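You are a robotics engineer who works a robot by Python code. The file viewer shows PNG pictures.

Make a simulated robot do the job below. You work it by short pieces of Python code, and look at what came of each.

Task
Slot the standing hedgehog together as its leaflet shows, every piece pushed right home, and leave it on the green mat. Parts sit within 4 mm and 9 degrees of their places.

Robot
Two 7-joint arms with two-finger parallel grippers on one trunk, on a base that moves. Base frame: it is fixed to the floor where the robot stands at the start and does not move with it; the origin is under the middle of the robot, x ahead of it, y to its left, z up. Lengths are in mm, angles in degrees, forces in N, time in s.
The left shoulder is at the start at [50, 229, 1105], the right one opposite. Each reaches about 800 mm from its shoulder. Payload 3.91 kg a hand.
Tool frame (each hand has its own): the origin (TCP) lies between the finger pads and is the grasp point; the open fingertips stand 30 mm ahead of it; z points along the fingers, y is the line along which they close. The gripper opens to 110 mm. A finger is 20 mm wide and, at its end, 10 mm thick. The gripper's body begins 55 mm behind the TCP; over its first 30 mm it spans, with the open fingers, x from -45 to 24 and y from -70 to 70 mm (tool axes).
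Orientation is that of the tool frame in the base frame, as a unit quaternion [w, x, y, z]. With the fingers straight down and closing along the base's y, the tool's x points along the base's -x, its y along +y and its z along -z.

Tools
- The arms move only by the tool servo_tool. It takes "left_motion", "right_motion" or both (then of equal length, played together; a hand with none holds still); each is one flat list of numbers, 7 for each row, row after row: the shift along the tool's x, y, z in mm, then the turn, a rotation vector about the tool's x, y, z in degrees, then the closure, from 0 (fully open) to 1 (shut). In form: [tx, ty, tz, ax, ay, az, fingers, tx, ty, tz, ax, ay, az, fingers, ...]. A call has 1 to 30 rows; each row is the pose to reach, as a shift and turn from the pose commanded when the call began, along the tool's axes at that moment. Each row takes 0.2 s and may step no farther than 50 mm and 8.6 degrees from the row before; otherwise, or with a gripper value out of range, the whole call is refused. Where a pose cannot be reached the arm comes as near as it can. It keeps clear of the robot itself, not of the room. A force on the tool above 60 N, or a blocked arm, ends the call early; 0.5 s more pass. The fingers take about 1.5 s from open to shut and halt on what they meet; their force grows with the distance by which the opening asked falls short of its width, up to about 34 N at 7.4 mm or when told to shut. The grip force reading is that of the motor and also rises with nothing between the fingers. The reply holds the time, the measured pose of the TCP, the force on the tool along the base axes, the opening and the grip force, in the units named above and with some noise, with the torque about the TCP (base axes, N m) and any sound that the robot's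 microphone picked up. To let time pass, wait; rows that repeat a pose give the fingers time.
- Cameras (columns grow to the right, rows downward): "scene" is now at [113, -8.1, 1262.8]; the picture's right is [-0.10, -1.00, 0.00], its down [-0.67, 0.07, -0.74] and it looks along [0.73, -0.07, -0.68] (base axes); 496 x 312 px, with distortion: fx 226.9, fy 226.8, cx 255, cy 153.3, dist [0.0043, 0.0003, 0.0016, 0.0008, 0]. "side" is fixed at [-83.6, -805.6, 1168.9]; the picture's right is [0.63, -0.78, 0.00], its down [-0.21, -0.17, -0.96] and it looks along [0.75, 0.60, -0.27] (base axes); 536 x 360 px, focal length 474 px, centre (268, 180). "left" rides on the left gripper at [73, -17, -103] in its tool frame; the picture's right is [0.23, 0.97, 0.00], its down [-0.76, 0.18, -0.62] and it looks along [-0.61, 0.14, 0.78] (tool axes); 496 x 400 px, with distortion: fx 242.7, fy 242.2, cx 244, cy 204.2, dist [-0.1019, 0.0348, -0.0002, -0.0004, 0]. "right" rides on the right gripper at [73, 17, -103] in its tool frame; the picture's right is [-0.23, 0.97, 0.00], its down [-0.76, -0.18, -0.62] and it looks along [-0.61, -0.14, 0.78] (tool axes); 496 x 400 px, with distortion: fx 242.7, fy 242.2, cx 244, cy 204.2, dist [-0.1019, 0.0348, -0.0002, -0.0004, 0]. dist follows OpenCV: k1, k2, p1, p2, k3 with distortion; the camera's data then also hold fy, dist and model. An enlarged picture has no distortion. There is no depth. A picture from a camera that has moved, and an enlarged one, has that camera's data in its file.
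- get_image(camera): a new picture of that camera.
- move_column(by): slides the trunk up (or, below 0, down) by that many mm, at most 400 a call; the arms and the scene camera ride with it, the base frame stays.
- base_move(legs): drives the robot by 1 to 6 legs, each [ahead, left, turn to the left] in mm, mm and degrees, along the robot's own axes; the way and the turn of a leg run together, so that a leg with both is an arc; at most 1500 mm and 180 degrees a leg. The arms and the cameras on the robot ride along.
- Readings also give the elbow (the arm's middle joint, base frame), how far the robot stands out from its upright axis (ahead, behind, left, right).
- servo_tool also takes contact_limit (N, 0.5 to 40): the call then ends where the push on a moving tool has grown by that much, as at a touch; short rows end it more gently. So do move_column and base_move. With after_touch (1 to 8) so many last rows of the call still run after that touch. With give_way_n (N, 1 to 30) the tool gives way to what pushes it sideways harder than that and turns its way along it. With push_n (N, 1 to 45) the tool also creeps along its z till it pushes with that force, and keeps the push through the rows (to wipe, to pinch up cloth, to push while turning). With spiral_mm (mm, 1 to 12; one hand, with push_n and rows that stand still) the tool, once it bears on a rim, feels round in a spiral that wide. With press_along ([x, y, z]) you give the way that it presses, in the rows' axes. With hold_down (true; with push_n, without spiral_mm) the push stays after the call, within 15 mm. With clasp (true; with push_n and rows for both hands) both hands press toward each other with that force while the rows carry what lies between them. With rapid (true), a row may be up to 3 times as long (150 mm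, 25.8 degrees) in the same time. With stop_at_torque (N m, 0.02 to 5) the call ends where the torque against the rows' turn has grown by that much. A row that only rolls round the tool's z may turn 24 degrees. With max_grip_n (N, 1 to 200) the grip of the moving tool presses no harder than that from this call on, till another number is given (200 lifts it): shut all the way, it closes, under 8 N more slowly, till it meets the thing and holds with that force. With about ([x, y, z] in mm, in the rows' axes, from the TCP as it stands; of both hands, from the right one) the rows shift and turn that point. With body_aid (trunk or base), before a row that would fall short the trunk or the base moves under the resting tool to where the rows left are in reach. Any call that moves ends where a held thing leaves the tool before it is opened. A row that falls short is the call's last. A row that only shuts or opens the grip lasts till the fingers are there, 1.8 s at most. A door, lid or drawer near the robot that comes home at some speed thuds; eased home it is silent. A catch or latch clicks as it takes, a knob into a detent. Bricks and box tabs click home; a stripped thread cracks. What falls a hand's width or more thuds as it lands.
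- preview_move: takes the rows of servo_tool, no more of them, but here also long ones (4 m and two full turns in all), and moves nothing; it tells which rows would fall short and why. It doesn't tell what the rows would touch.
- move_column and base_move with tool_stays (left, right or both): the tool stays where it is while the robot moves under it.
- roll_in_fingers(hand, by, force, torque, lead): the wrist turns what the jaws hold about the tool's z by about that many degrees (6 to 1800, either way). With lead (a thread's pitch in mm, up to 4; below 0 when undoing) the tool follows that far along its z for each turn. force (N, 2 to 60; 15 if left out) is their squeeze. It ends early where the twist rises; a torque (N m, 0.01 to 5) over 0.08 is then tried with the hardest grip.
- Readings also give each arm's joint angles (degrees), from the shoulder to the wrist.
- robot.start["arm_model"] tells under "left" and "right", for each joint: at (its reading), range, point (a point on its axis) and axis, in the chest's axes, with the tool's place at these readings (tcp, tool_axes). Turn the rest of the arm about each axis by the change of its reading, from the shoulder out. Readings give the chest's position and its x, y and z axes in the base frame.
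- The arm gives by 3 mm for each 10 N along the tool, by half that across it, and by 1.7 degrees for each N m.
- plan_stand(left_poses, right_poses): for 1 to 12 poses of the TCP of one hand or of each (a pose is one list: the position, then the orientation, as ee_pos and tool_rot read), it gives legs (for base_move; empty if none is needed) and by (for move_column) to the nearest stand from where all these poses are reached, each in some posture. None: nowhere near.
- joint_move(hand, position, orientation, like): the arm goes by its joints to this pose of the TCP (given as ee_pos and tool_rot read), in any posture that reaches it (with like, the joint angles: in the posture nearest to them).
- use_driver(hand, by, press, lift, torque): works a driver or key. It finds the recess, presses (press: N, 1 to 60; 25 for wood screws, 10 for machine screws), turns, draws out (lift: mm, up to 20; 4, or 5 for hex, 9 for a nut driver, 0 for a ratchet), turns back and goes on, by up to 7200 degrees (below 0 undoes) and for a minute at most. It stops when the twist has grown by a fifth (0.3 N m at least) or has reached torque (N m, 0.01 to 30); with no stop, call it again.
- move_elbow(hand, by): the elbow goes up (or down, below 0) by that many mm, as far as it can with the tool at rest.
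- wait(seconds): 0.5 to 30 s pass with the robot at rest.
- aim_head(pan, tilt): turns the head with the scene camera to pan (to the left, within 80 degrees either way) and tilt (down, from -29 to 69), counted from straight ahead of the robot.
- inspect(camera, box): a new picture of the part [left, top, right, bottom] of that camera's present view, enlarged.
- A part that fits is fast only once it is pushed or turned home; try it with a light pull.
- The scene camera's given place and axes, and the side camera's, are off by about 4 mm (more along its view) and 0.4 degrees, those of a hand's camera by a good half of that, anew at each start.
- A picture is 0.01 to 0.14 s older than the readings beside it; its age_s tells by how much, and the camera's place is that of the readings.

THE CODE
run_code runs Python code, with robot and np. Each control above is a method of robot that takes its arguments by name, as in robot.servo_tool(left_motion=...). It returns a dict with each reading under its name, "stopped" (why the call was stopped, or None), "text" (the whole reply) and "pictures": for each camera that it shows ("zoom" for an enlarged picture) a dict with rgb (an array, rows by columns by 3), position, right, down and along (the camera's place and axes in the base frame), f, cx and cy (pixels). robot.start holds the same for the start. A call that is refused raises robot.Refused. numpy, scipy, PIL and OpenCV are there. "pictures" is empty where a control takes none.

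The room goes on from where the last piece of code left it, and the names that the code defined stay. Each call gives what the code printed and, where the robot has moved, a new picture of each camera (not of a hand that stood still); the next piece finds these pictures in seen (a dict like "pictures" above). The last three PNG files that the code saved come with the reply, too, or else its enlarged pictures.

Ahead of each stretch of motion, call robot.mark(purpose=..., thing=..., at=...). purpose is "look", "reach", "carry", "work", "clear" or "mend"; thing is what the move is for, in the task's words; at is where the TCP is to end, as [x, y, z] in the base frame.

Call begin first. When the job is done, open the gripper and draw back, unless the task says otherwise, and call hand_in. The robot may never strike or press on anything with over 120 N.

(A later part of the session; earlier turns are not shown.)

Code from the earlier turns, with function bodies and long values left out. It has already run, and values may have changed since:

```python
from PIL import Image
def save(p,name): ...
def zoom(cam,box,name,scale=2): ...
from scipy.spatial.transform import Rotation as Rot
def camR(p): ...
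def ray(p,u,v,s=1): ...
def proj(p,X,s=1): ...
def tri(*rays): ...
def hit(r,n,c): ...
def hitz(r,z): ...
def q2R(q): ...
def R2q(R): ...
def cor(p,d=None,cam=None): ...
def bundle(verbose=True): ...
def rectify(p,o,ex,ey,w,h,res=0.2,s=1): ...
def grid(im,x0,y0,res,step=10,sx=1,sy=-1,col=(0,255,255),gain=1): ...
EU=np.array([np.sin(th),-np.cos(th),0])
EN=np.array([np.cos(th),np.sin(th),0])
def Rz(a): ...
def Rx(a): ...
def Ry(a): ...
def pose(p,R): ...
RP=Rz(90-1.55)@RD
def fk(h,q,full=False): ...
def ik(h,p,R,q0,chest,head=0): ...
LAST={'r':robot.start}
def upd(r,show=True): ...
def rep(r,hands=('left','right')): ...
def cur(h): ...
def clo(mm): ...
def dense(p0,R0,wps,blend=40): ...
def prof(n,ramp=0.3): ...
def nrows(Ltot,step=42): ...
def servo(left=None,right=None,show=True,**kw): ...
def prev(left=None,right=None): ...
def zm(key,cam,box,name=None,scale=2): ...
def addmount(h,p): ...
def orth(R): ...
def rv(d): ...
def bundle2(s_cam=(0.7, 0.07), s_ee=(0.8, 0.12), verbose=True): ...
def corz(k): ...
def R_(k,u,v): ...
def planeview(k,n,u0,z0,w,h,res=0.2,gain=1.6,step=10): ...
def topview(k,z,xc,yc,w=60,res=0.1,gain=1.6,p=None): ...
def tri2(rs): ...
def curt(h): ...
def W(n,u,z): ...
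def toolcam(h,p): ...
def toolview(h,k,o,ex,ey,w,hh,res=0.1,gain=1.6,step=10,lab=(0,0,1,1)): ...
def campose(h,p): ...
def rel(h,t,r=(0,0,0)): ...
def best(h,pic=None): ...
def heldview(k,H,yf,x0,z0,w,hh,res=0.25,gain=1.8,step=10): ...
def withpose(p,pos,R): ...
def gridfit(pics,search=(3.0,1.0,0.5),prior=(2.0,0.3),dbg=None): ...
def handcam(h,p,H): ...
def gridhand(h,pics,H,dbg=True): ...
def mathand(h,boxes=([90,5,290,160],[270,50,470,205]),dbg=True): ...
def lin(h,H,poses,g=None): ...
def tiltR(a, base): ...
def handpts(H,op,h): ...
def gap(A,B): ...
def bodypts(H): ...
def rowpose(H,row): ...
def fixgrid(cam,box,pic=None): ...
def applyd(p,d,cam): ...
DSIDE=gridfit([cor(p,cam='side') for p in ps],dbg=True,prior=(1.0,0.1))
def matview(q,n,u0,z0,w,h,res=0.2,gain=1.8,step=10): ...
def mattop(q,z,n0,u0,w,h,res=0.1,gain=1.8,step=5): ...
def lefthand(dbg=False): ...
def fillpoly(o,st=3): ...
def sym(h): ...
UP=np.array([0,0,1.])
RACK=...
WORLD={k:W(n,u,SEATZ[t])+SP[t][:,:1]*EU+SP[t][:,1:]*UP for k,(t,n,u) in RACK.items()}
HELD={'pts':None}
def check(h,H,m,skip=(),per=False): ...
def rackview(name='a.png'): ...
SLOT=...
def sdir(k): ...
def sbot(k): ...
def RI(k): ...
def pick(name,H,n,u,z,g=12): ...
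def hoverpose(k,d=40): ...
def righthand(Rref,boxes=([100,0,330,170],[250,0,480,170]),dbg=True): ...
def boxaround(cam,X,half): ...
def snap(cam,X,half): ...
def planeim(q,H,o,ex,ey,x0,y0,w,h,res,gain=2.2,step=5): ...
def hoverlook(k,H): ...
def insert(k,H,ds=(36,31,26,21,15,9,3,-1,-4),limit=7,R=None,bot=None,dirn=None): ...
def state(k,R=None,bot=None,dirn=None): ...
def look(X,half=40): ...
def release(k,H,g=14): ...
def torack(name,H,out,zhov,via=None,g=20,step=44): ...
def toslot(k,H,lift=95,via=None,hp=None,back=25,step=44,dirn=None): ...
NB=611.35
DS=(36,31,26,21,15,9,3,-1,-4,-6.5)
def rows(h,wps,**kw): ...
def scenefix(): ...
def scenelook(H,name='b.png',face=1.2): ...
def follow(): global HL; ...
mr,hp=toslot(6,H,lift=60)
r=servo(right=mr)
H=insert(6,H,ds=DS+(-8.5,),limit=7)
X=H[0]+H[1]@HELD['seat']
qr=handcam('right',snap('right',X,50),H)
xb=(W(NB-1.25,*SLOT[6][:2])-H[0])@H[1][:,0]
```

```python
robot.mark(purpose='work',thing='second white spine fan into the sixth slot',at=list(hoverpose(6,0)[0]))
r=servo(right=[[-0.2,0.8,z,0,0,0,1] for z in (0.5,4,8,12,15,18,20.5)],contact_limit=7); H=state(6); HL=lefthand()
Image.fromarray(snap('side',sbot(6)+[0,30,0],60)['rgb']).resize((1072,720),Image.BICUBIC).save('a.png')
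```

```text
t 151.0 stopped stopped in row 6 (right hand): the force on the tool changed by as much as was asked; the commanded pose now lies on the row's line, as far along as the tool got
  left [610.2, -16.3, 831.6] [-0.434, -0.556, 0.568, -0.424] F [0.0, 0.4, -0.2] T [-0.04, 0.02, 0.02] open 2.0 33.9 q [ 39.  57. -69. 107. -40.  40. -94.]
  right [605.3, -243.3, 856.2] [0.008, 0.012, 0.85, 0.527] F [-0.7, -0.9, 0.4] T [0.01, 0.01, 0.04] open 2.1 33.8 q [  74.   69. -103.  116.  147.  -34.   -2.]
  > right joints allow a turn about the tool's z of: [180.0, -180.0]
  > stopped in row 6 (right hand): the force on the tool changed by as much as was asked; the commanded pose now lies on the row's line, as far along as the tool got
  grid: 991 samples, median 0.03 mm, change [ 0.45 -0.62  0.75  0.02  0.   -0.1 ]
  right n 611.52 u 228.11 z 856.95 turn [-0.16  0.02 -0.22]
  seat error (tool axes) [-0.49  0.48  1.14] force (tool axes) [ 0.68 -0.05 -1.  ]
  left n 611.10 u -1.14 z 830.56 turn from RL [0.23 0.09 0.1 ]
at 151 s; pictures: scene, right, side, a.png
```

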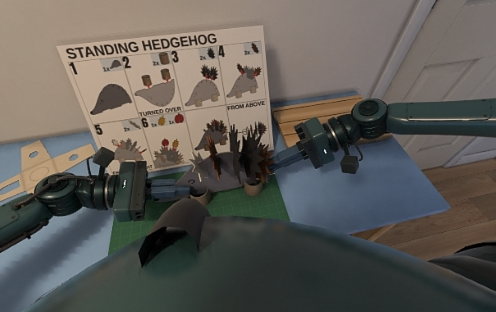

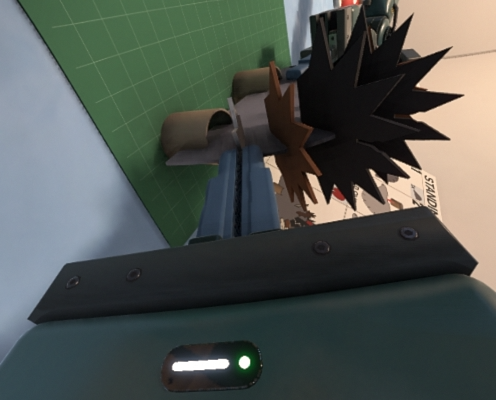

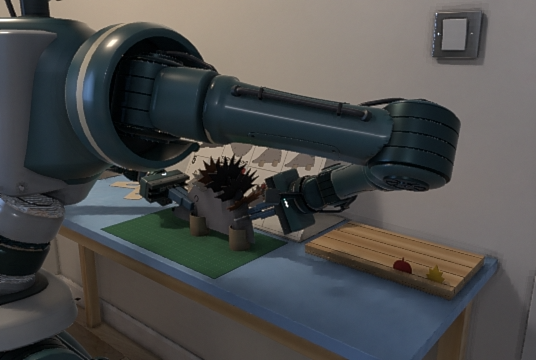

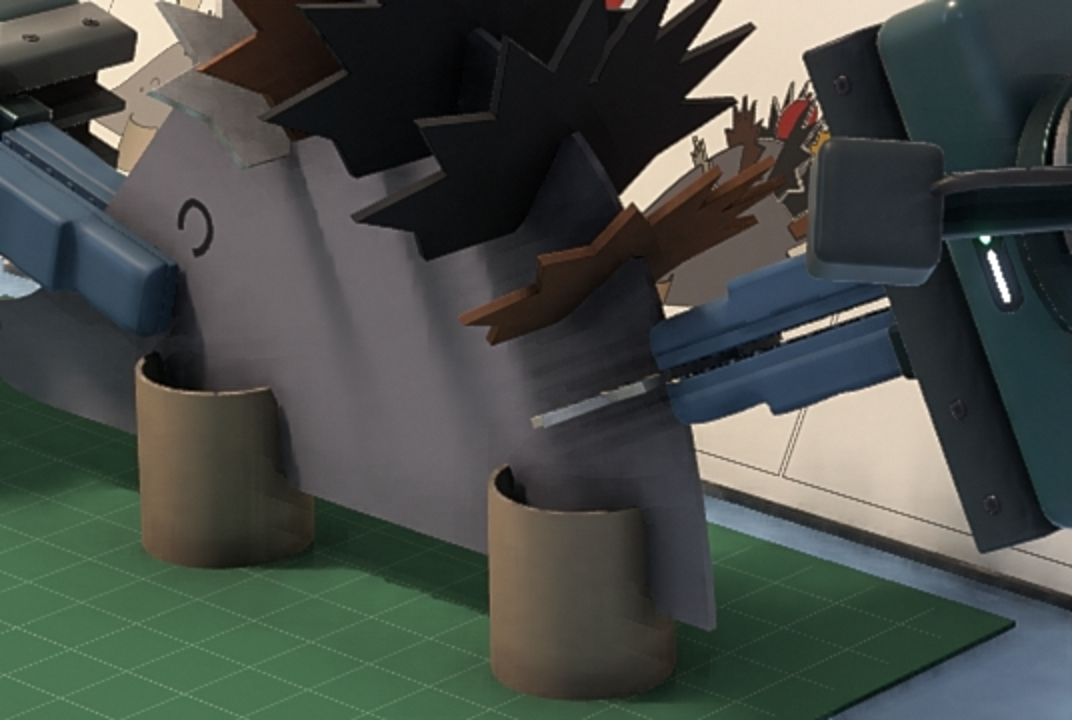

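```python
robot.mark(purpose='clear',thing='second white spine fan',at=list(H[0]-45*H[1][:,2]))
release(6,H,12)
RACK['leaf_g']=('leaf',699.6,547.8-14)
mr=torack('leaf_g',H,45,852)
robot.mark(purpose='reach',thing='leaf',at=list(W(699.6,533.8,810.5)))
r=servo(right=mr); H=rackview(); follow()
Image.fromarray(snap('side',sbot(4),60)['rgb']).resize((1072,720),Image.BICUBIC).save('b.png')
```

```text
rows 22 gaps {'apple': (37.7, 22), 'leaf': (15.8, 22), 'rack': (44.7, 22), 'body': (3.9, 1), 'in_bkR': (43.9, 1), 'in_brR': (14.6, 1), 'in_whR': (6.0, 1), 'wall': 137.5, 'table': 60.4}
every row is in reach
t 156.4 stopped None
  left [610.3, -16.5, 831.6] [-0.435, -0.555, 0.569, -0.423] F [-0.1, 0.0, -0.2] T [-0.05, 0.0, -0.02] open 2.0 34.0 q [ 39.  56. -69. 107. -40.  40. -94.]
  right [686.5, -552.6, 851.7] [0.003, -0.699, 0.715, 0.0] F [-0.4, 0.3, 0.2] T [0.01, -0.01, 0.03] open 20.3 0.1 q [  88.   73. -100.   90.   90.  -78.  -72.]
  > right joints allow a turn about the tool's z of: [240.0, -100.0]
  hand n 701.59 u 534.04 z 852.10 [ 0.19 -0.19  0.33]
  left n 611.10 u -0.99 z 830.55 turn from RL [0.22 0.08 0.01]
at 156 s; pictures: scene, right, side, a.png, b.png
```

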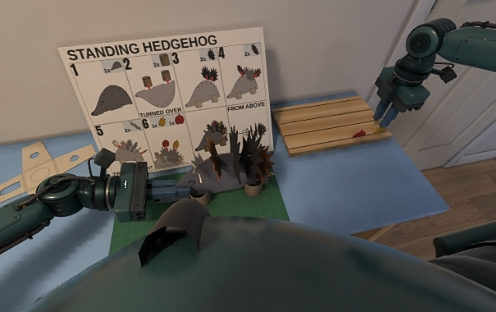

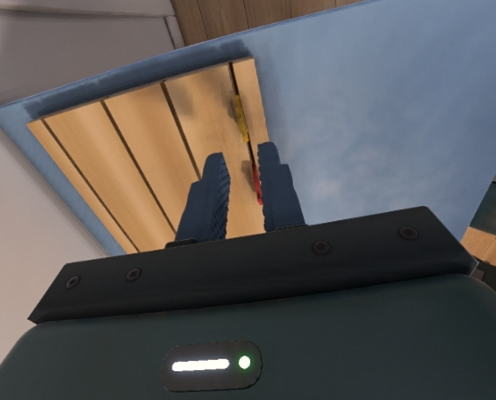

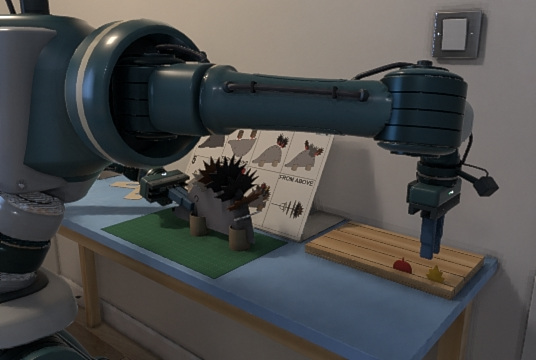

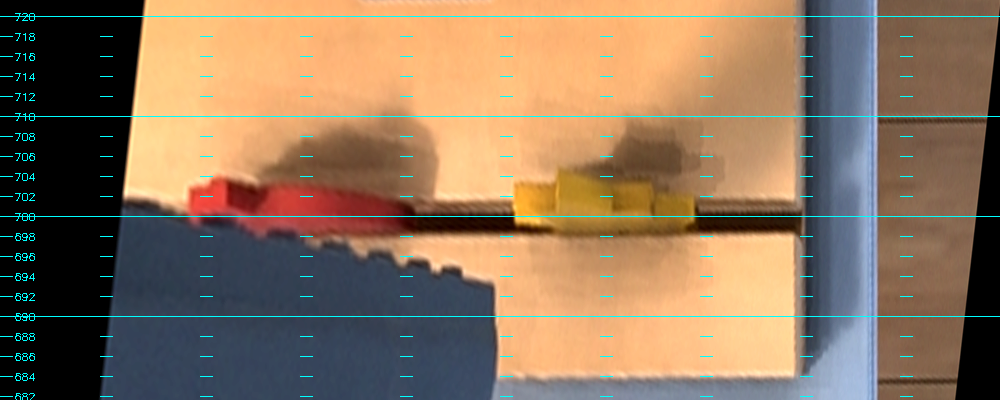

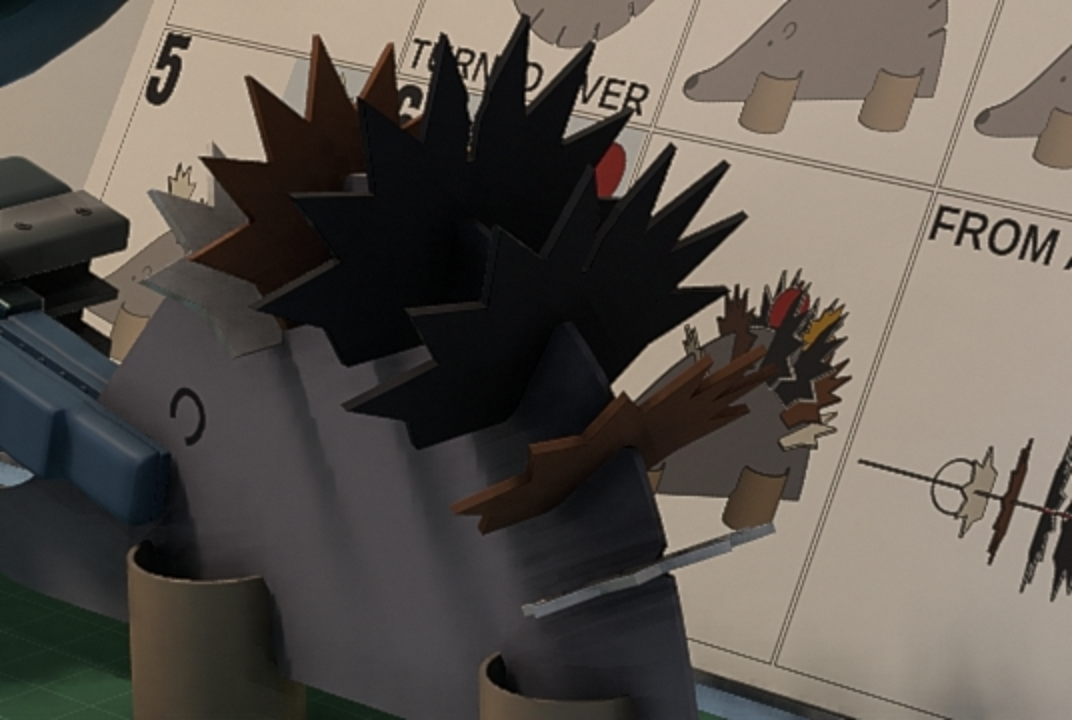

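```python
dsc=scenefix()
Xc=(sbot(3)+sbot(4))/2+[0,0,35]
QS=applyd(snap('side',Xc,42),DSIDE,'side'); QC=applyd(snap('scene',Xc,42),dsc,'scene')
Image.fromarray(np.clip(QS['rgb']*2.0,0,255).astype(np.uint8)).resize((1072,720),Image.BICUBIC).save('a.png')
Image.fromarray(np.clip(QC['rgb']*1.6,0,255).astype(np.uint8)).resize((992,624),Image.BICUBIC).save('b.png')
def fanpt(k,a,hh,face=0): return sbot(k)+a*EN+(hh-0.6)*sdir(k)+face*np.cross(sdir(k),EN)*-1
for k in (3,4):
    for a,hh in [(-13.5,62.8),(13.5,62.8),(-38,51.7),(38,51.7),(0,29.5)]:
        print(k,a,hh,proj(QS,fanpt(k,a,hh),2)[0].round(),proj(QC,fanpt(k,a,hh),2)[0].round())
```

```text
grid: 483 samples, median 0.03 mm, change [ 1.35  0.19  0.01  0.04  0.03 -0.17]
3 -13.5 62.8 [459. 163.] [482. 240.]
3 13.5 62.8 [578. 136.] [450. 108.]
3 -38 51.7 [339. 256.] [504. 420.]
3 38 51.7 [675. 175.] [416.  48.]
3 0 29.5 [497. 343.] [442. 320.]
4 -13.5 62.8 [676. 353.] [788. 288.]
4 13.5 62.8 [794. 322.] [746. 161.]
4 -38 51.7 [540. 440.] [791. 457.]
4 38 51.7 [871. 347.] [678. 100.]
4 0 29.5 [661. 499.] [665. 357.]
at 156 s; pictures: a.png, b.png
```

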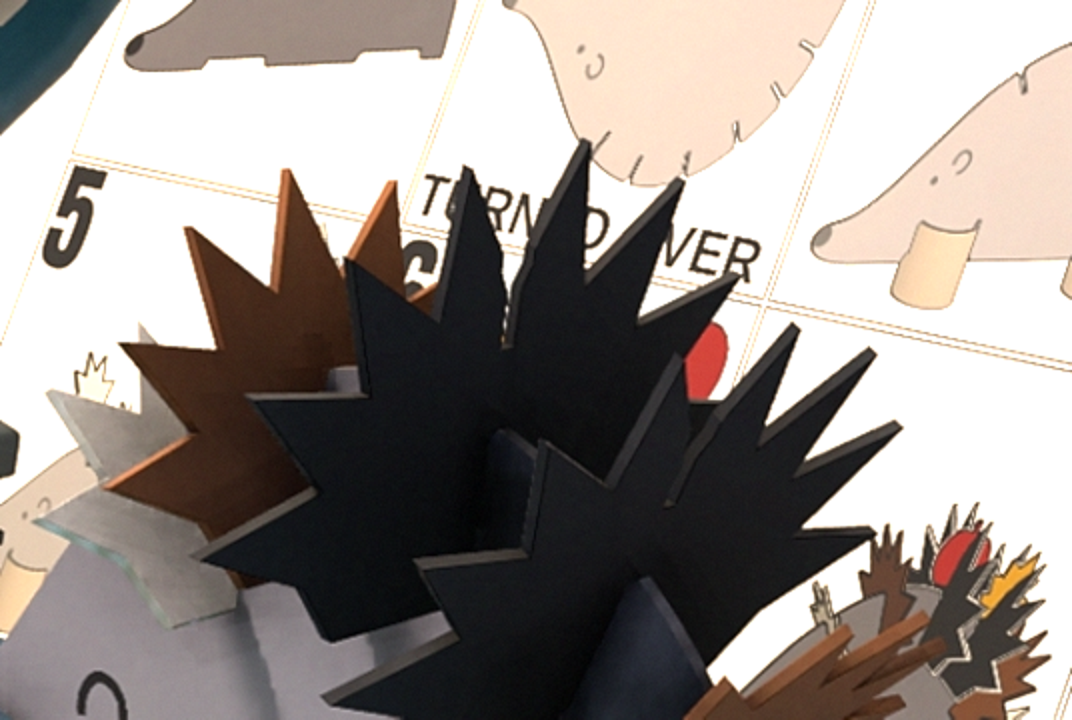

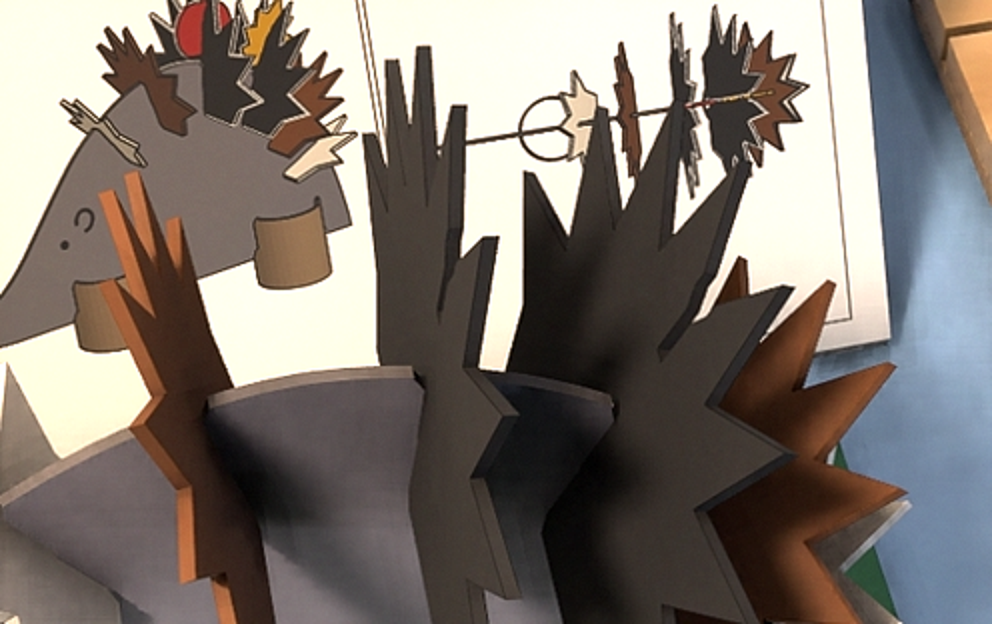

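```python
TIP={3:[((466,167),(489,237)),((585,141),(460,106)),((351,261),(510,417)),((680,178),(423,46))],4:[((677,356),(787,287)),((795,325),(745,163)),((544,442),(789,455)),((872,350),(680,100))]}
TOP={}
for k in TIP:
    t=np.cross(EN,sdir(k))*-1; t=t*np.sign(t@EU); E=[]
    for a,b in TIP[k]:
        X,e=tri(ray(QS,*a,2),ray(QC,*b,2)); d=X-sbot(k); E.append([d@EN,d@sdir(k),d@t]); print(k,'across %.1f up %.1f tailward %.1f'%tuple(E[-1]),np.round(e,1))
    E=np.array(E); lean=np.degrees(E[:,2].sum()/E[:,1].sum()); roll=np.degrees(E[:,0].sum()/E[:,1].sum()); print('  lean',lean,'roll',roll)
    a=SLOT[k][2]+lean; dv=EU*np.sin(np.radians(a))+UP*np.cos(np.radians(a))+EN*np.radians(roll)
    TOP[k]=dict(bot=sbot(k)+28.9*dv,dirn=dv/np.linalg.norm(dv),R=Rot.from_rotvec(np.cross(sdir(k),EN)*np.radians(roll)).as_matrix()@tiltR(a,RP)); print(TOP[k]['R'][:,2],TOP[k]['dirn'])
RACK['leaf']=('leaf',699.95,548.5)
H=pick('leaf',H,699.95,534.3,810.8,g=10)
def tophover(k,d=36): T=TOP[k]; return T['bot']+d*T['dirn']-T['R']@HELD['seat'],T['R']
mr,hp=toslot(4,H,lift=45,hp=tophover(4),dirn=TOP[4]['dirn'],back=40,via=[(W(640,330,1000),tiltR(15,RP))])
T=TOP[4]; Hs=tophover(4,0); print('seated gaps',{k:round(gap(v,handpts(Hs,12,'right')),1) for k,v in WORLD.items() if k[:2] in('in','bo')})
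```

```text
3 across -12.9 up 61.9 tailward 1.1 [0.1 0.1]
3 across 13.7 up 61.9 tailward 1.6 [0.2 0.2]
3 across -36.7 up 50.3 tailward 1.2 [0.1 0.1]
3 across 38.2 up 51.1 tailward 1.2 [0.1 0.1]
  lean 1.309134535867645 roll 0.5931791141977155
[-0.01  0.2  -0.98] [ 0.01 -0.2   0.98]
4 across -13.1 up 61.8 tailward 0.1 [0.1 0.1]
4 across 13.8 up 61.6 tailward 0.3 [0. 0.]
4 across -37.1 up 50.5 tailward 0.2 [0. 0.]
4 across 38.1 up 50.9 tailward 0.4 [0.2 0.2]
  lean 0.256626312923732 roll 0.4566739314047509
[ 0.01  0.49 -0.87] [-0.01 -0.49  0.87]
  rows 4 gaps {'apple': (19.4, 4), 'rack': (3.6, 4), 'wall': 150.6, 'table': 19.2}
t 158.0 stopped None
  right [683.2, -551.7, 811.6] [-0.002, -0.698, 0.716, 0.0] F [0.2, -0.2, -1.2] T [0.0, 0.02, -0.01] open 1.8 33.4 q [  87.   72. -105.   89.   89.  -72.  -71.]
  > left_mean force: [-0.04, -0.03, -0.27]
  > right_mean force: [0.07, 0.04, 0.25]
  > right joints allow a turn about the tool's z of: [240.0, -100.0]
  gripped at n 698.87 u 533.60 z 811.17
  rows 15 gaps {'apple': (18.3, 1), 'rack': (1.7, 1), 'body': (38.0, 15), 'in_bkL': (28.1, 15), 'in_bkR': (7.7, 15), 'in_brR': (37.9, 15), 'wall': 152.8, 'table': 5.8}
every row is in reach
seated gaps {'body': np.float64(18.5), 'in_bkL': np.float64(16.1), 'in_bkR': np.float64(4.5), 'in_brL': np.float64(58.4), 'in_brR': np.float64(42.8), 'in_whL': np.float64(94.5), 'in_whR': np.float64(76.1)}
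at 158 s; pictures: scene, right, side
```

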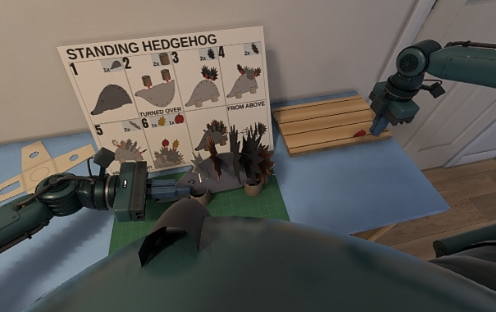

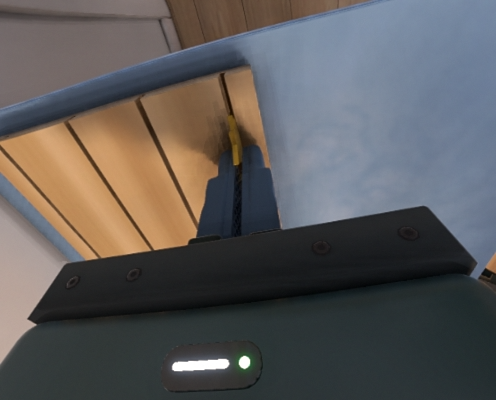

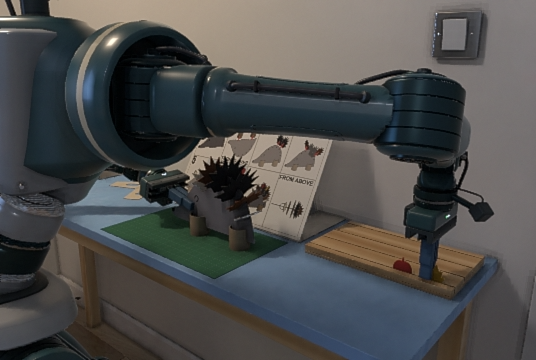

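```python
robot.mark(purpose='carry',thing='leaf',at=list(hp[0]))
r=servo(right=mr); HL=lefthand()
def toplook(k):
    T=TOP[k]; H=righthand(T['R'],boxes=([250,0,480,200],[60,0,260,170])); X=H[0]+H[1]@HELD['seat']; zs=HELD['seat'][2]
    qs=applyd(snap('side',X,40),DSIDE,'side'); qc=applyd(snap('scene',X,42),scenefix(),'scene'); qr=handcam('right',snap('right',X+H[1]@np.array([0,0,20]),55),H)
    A=planeim(qs,H,[0,1.2,0],[1,0,0],[0,0,1],-15,zs-35,55,60,0.1,gain=1.6); B=planeim(qc,H,[0,1.2,0],[1,0,0],[0,0,1],-15,zs-35,55,60,0.1,gain=1.3)
    Image.fromarray(np.hstack([A,B])).save('a.png')
    tb=H[1].T@(T['bot']-H[0]); print('  expected slot bottom in tool axes',tb,'seat',HELD['seat'])
    Image.fromarray(planeim(qr,H,[tb[0]+1.2,0,0],[0,1,0],[0,0,1],-16,tb[2]-40,32,46,0.06,gain=2.5,step=2)).save('b.png')
    Image.fromarray(qr['rgb']).resize((992,800),Image.BICUBIC).save('c.png'); return H
H=toplook(4)
```

```text
t 161.5 stopped None
  left [610.3, -16.5, 831.5] [-0.435, -0.555, 0.569, -0.423] F [0.3, 0.0, 0.6] T [-0.02, 0.0, 0.03] open 2.0 34.2 q [ 39.  56. -69. 107. -40.  40. -94.]
  right [607.1, -207.1, 974.3] [0.179, -0.676, 0.692, 0.181] F [-0.1, 0.1, 0.5] T [0.0, -0.02, 0.0] open 1.8 33.7 q [ 98.  56. -92. 125. 107. -63. -22.]
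  > right joints allow a turn about the tool's z of: [220.0, -150.0]
  left n 611.11 u -0.98 z 830.52 turn from RL [0.21 0.08 0.01]
  grid: 775 samples, median 0.05 mm, change [-0.61 -0.32  0.1   0.05 -0.1  -0.12]
  right n 612.77 u 192.37 z 973.78 turn [ 0.07 -0.03 -0.05]
  grid: 502 samples, median 0.03 mm, change [ 1.52  0.23  0.13  0.03  0.05 -0.17]
  expected slot bottom in tool axes [14.21  0.69 70.2 ] seat [14.2  0.  35.6]
at 161 s; pictures: scene, right, side, a.png, b.png, c.png
```

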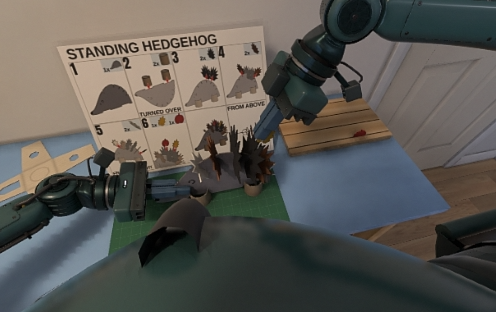

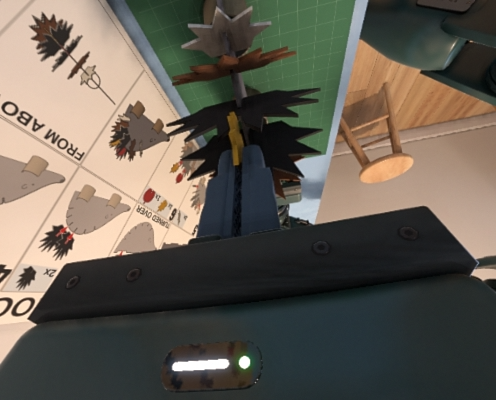

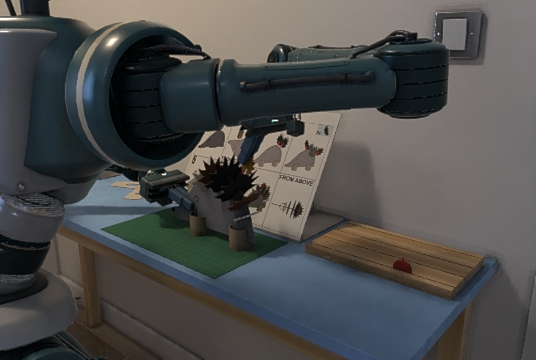

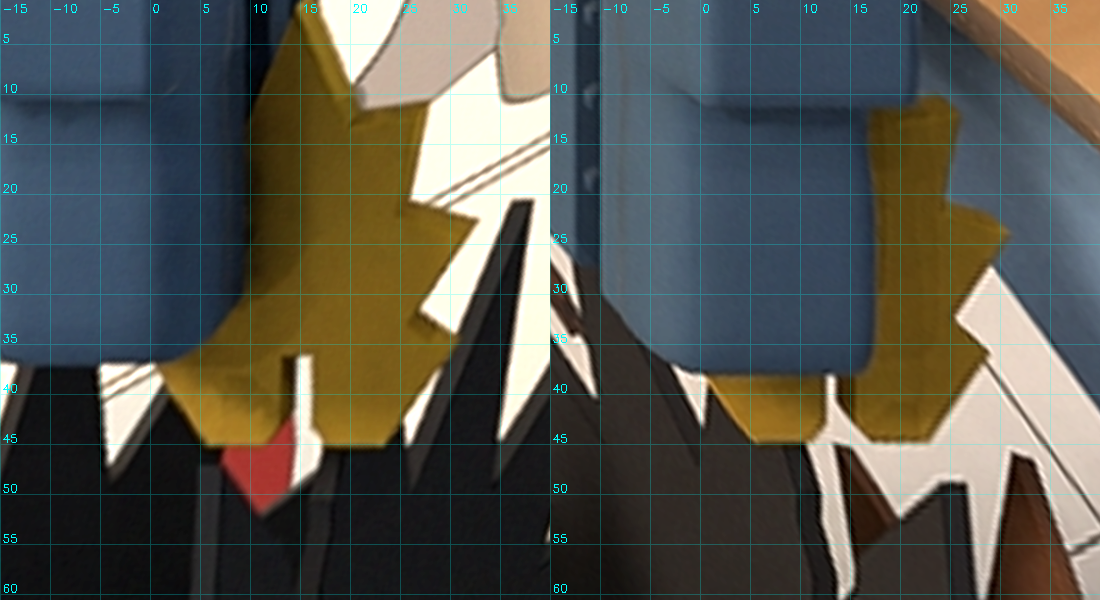

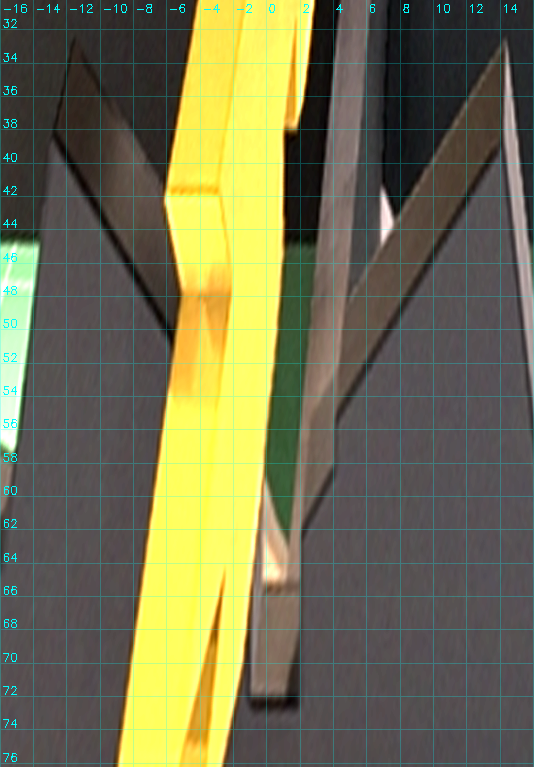

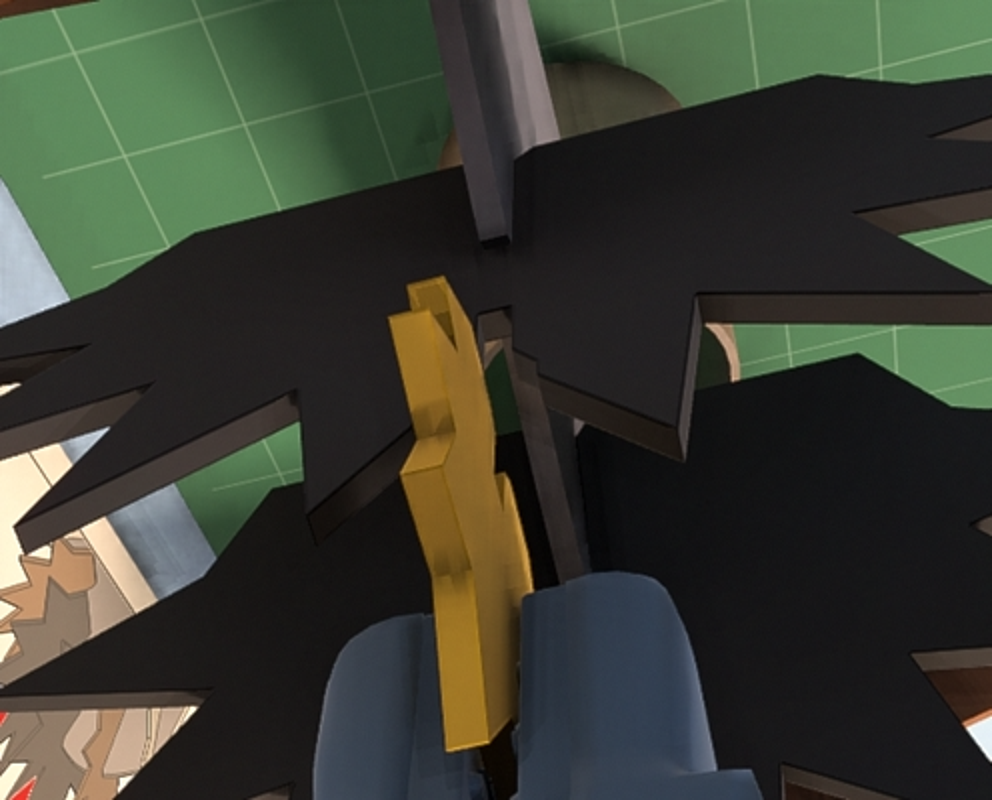

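```python
HELD['seat']=np.array([13.95,0.14,35.5]); T=TOP[4]
robot.mark(purpose='work',thing='leaf into the rear black fan',at=list(tophover(4,0)[0]))
H=insert(4,H,ds=(29,23,17,12,8,4,1,-2,-4),limit=4.5,R=T['R'],bot=T['bot'],dirn=T['dirn'])
X=T['bot']; look(X,30)
```

```text
t 163.5 stopped stopped in row 7 (right hand): the force on the tool changed by as much as was asked; the commanded pose now lies on the row's line, as far along as the tool got
  left [610.3, -16.5, 831.5] [-0.435, -0.555, 0.569, -0.423] F [-0.2, 0.4, 0.6] T [0.01, -0.03, -0.01] open 2.0 34.0 q [ 39.  56. -69. 107. -40.  40. -94.]
  right [608.2, -195.8, 948.9] [0.18, -0.676, 0.692, 0.18] F [-0.5, -0.1, 0.0] T [-0.06, -0.03, 0.01] open 1.8 34.0 q [ 95.  53. -94. 125. 103. -60. -20.]
  > right joints allow a turn about the tool's z of: [220.0, -150.0]
  > stopped in row 7 (right hand): the force on the tool changed by as much as was asked; the commanded pose now lies on the row's line, as far along as the tool got
  grid: 1115 samples, median 0.04 mm, change [-1.34  0.85  0.03  0.05  0.   -0.08]
  right n 612.78 u 178.77 z 949.64 turn [ 0.09 -0.06 -0.04]
  seat error (tool axes) [-0.15 -0.76 -6.99] force (tool axes) [ 0.1   0.5  -0.05]
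at 164 s; pictures: scene, right, side, a.png, b.png
```

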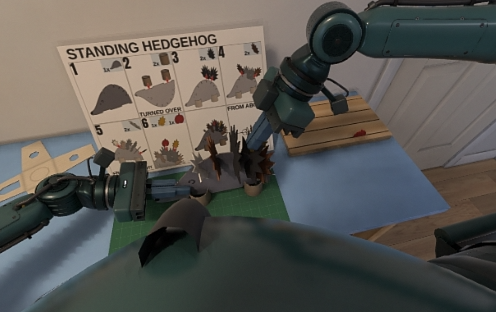

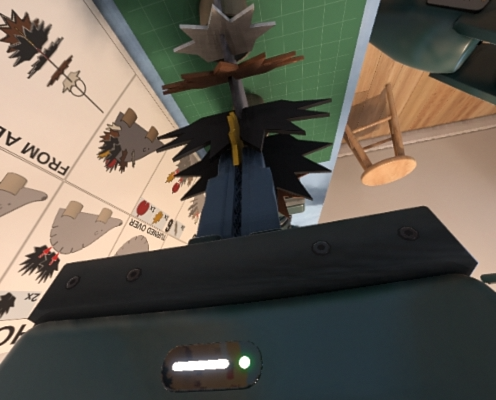

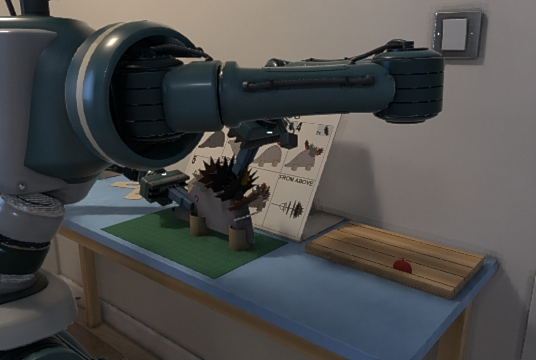

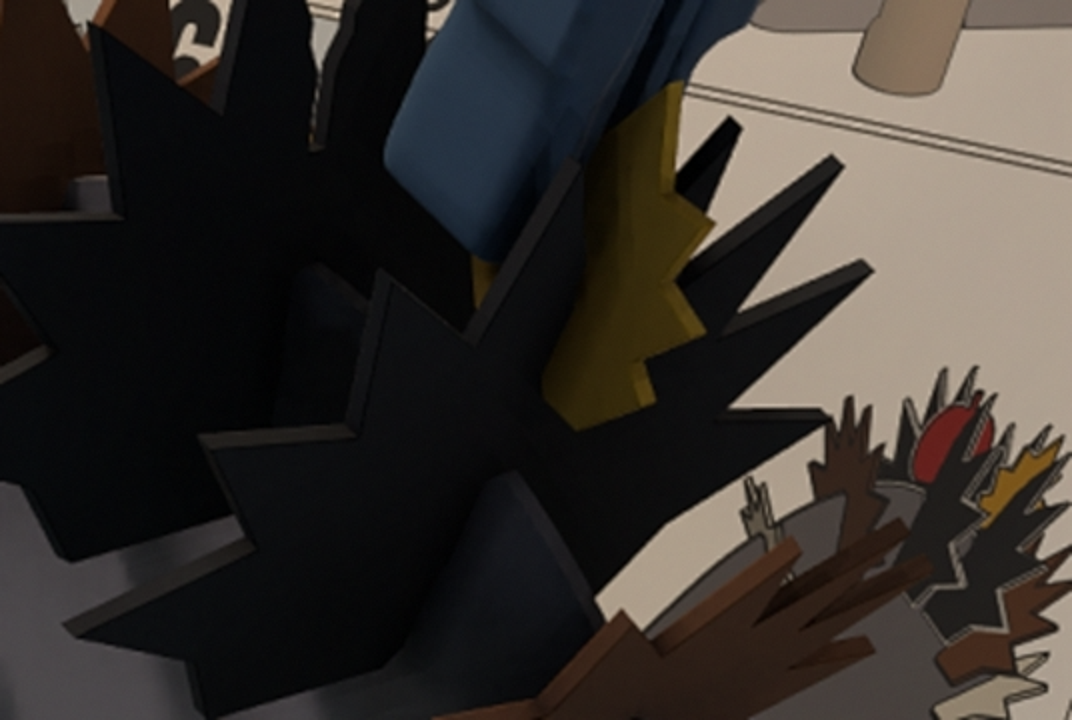

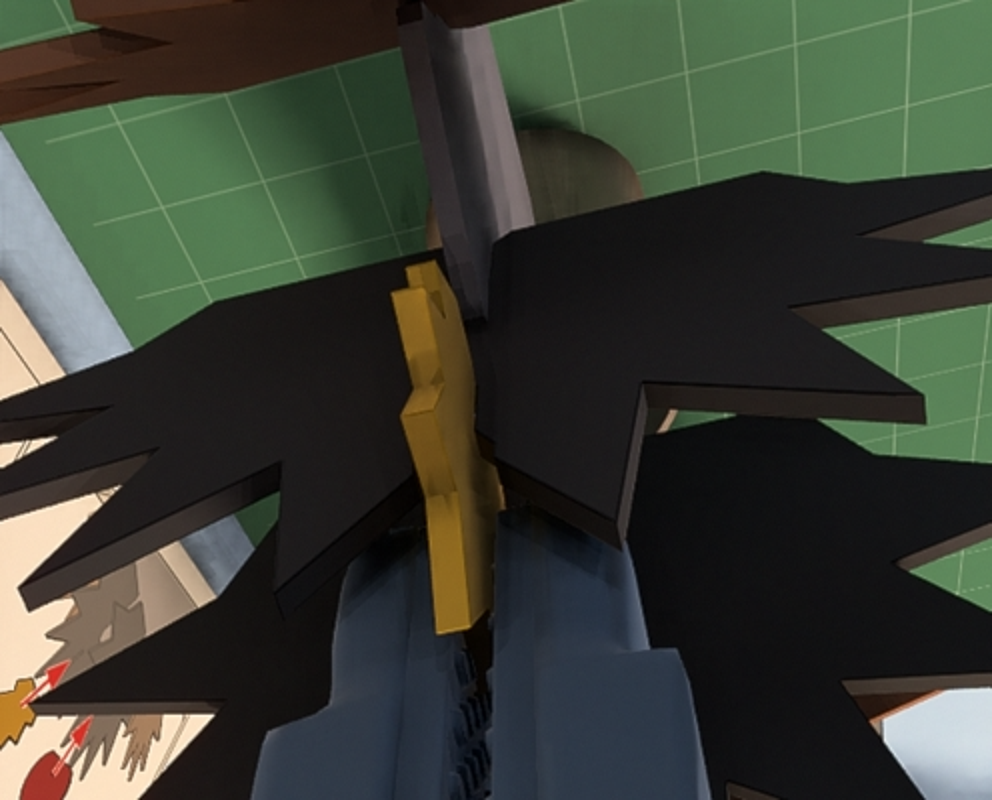

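```python
H=toplook(4); print(H[1].T@np.array(LAST['r']['right_contact_force']),H[1].T@np.array(LAST['r']['right_torque']))
X=T['bot']; QS=applyd(snap('side',X,30),DSIDE,'side'); QC=applyd(snap('scene',X,42),scenefix(),'scene')
Image.fromarray(np.hstack([np.array(Image.fromarray(np.clip(QC['rgb']*1.6,0,255).astype(np.uint8)).resize((992,624),Image.BICUBIC))])).save('c.png')
```

```text
grid: 716 samples, median 0.05 mm, change [-1.31  0.93  0.07  0.02  0.01 -0.08]
  right n 612.79 u 178.70 z 949.64 turn [ 0.07 -0.06 -0.04]
  grid: 501 samples, median 0.03 mm, change [ 1.52  0.16  0.12  0.04  0.05 -0.16]
  expected slot bottom in tool axes [14.15  0.92 42.47] seat [13.95  0.14 35.5 ]
[ 0.1   0.5  -0.05] [ 0.02  0.06 -0.02]
  grid: 499 samples, median 0.03 mm, change [ 1.44  0.18  0.07  0.04  0.04 -0.17]
at 164 s; pictures: a.png, b.png, c.png
```

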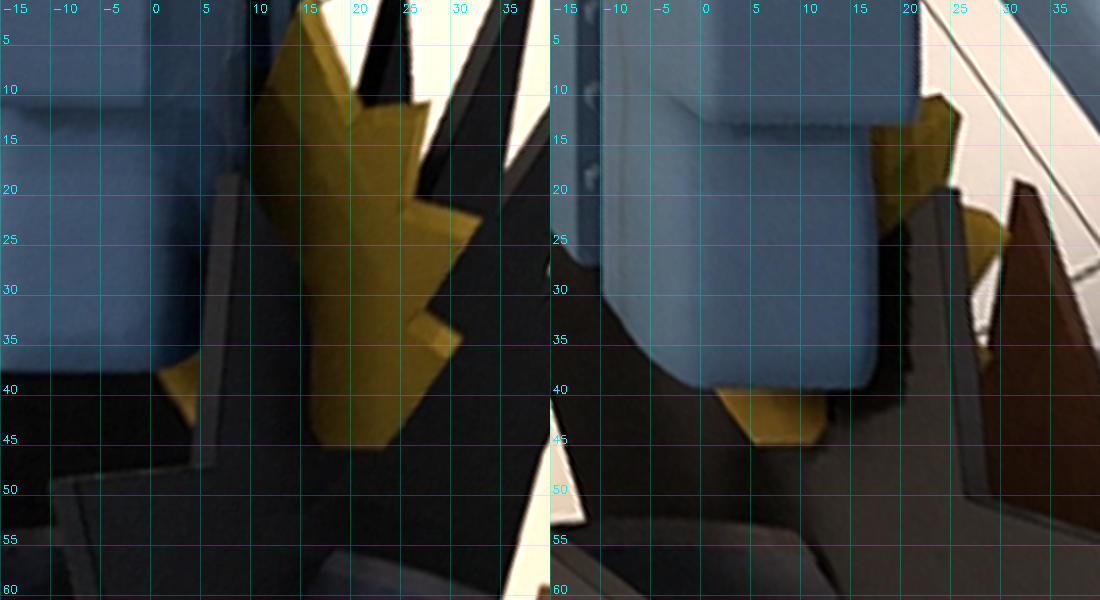

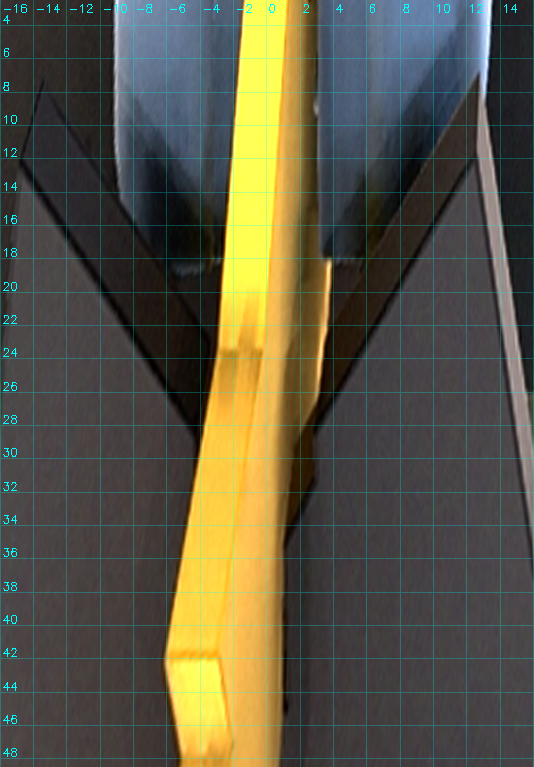

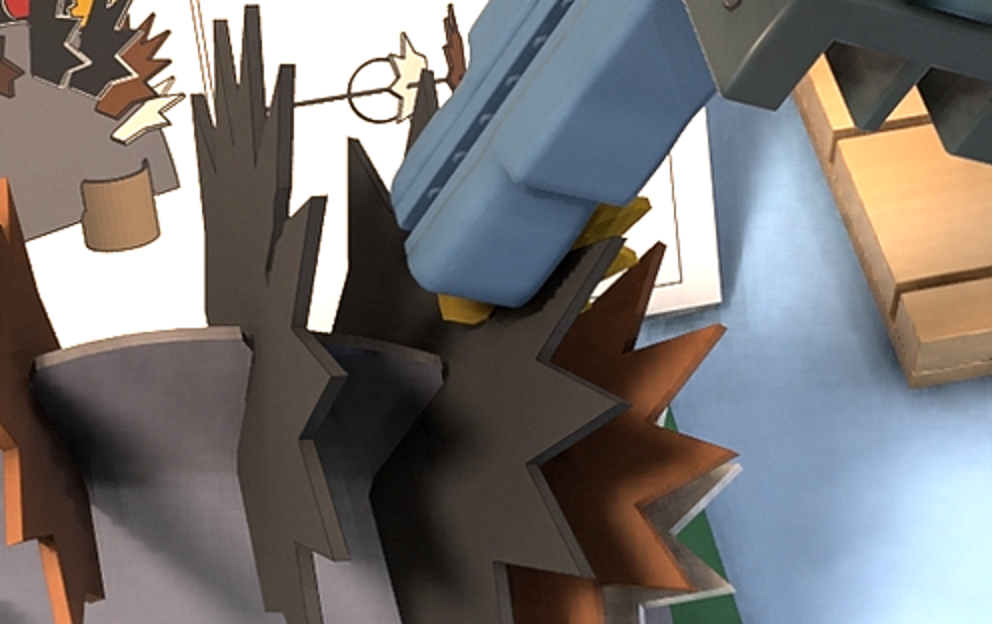

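```python
robot.mark(purpose='work',thing='leaf into the rear black fan',at=list(tophover(4,0)[0]))
r=servo(right=[[0.65,1.0,z,0,0,0,1] for z in (0,2.5,5,7.5,10,12)],contact_limit=4.5)
H=state(4,T['R'],T['bot']); H=toplook(4)
```

```text
t 164.7 stopped stopped in row 3 (right hand): the force on the tool changed by as much as was asked; the commanded pose now lies on the row's line, as far along as the tool got
  left [610.2, -16.6, 831.5] [-0.435, -0.556, 0.568, -0.423] F [-0.6, -1.0, 0.4] T [-0.09, 0.03, 0.02] open 2.0 33.8 q [ 39.  56. -69. 107. -40.  40. -94.]
  right [605.7, -196.3, 947.7] [0.18, -0.676, 0.692, 0.18] F [0.2, -0.3, -0.3] T [-0.04, -0.02, 0.02] open 1.8 34.1 q [ 95.  54. -94. 125. 103. -61. -20.]
  > right joints allow a turn about the tool's z of: [220.0, -150.0]
  > stopped in row 3 (right hand): the force on the tool changed by as much as was asked; the commanded pose now lies on the row's line, as far along as the tool got
  grid: 1165 samples, median 0.04 mm, change [-0.36 -0.09  0.87  0.05 -0.06 -0.14]
  right n 611.21 u 180.06 z 949.49 turn [ 0.09 -0.06 -0.06]
  seat error (tool axes) [ 1.04  0.81 -7.48] force (tool axes) [ 0.4  -0.21  0.11]
  grid: 751 samples, median 0.04 mm, change [-0.19 -0.01  0.93  0.03 -0.04 -0.12]
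  right n 611.32 u 179.99 z 949.49 turn [ 0.07 -0.03 -0.05]
  grid: 500 samples, median 0.03 mm, change [ 1.46  0.23  0.1   0.03  0.04 -0.17]
  expected slot bottom in tool axes [12.96 -0.57 42.96] seat [13.95  0.14 35.5 ]
at 165 s; pictures: scene, side, a.png, b.png, c.png
```

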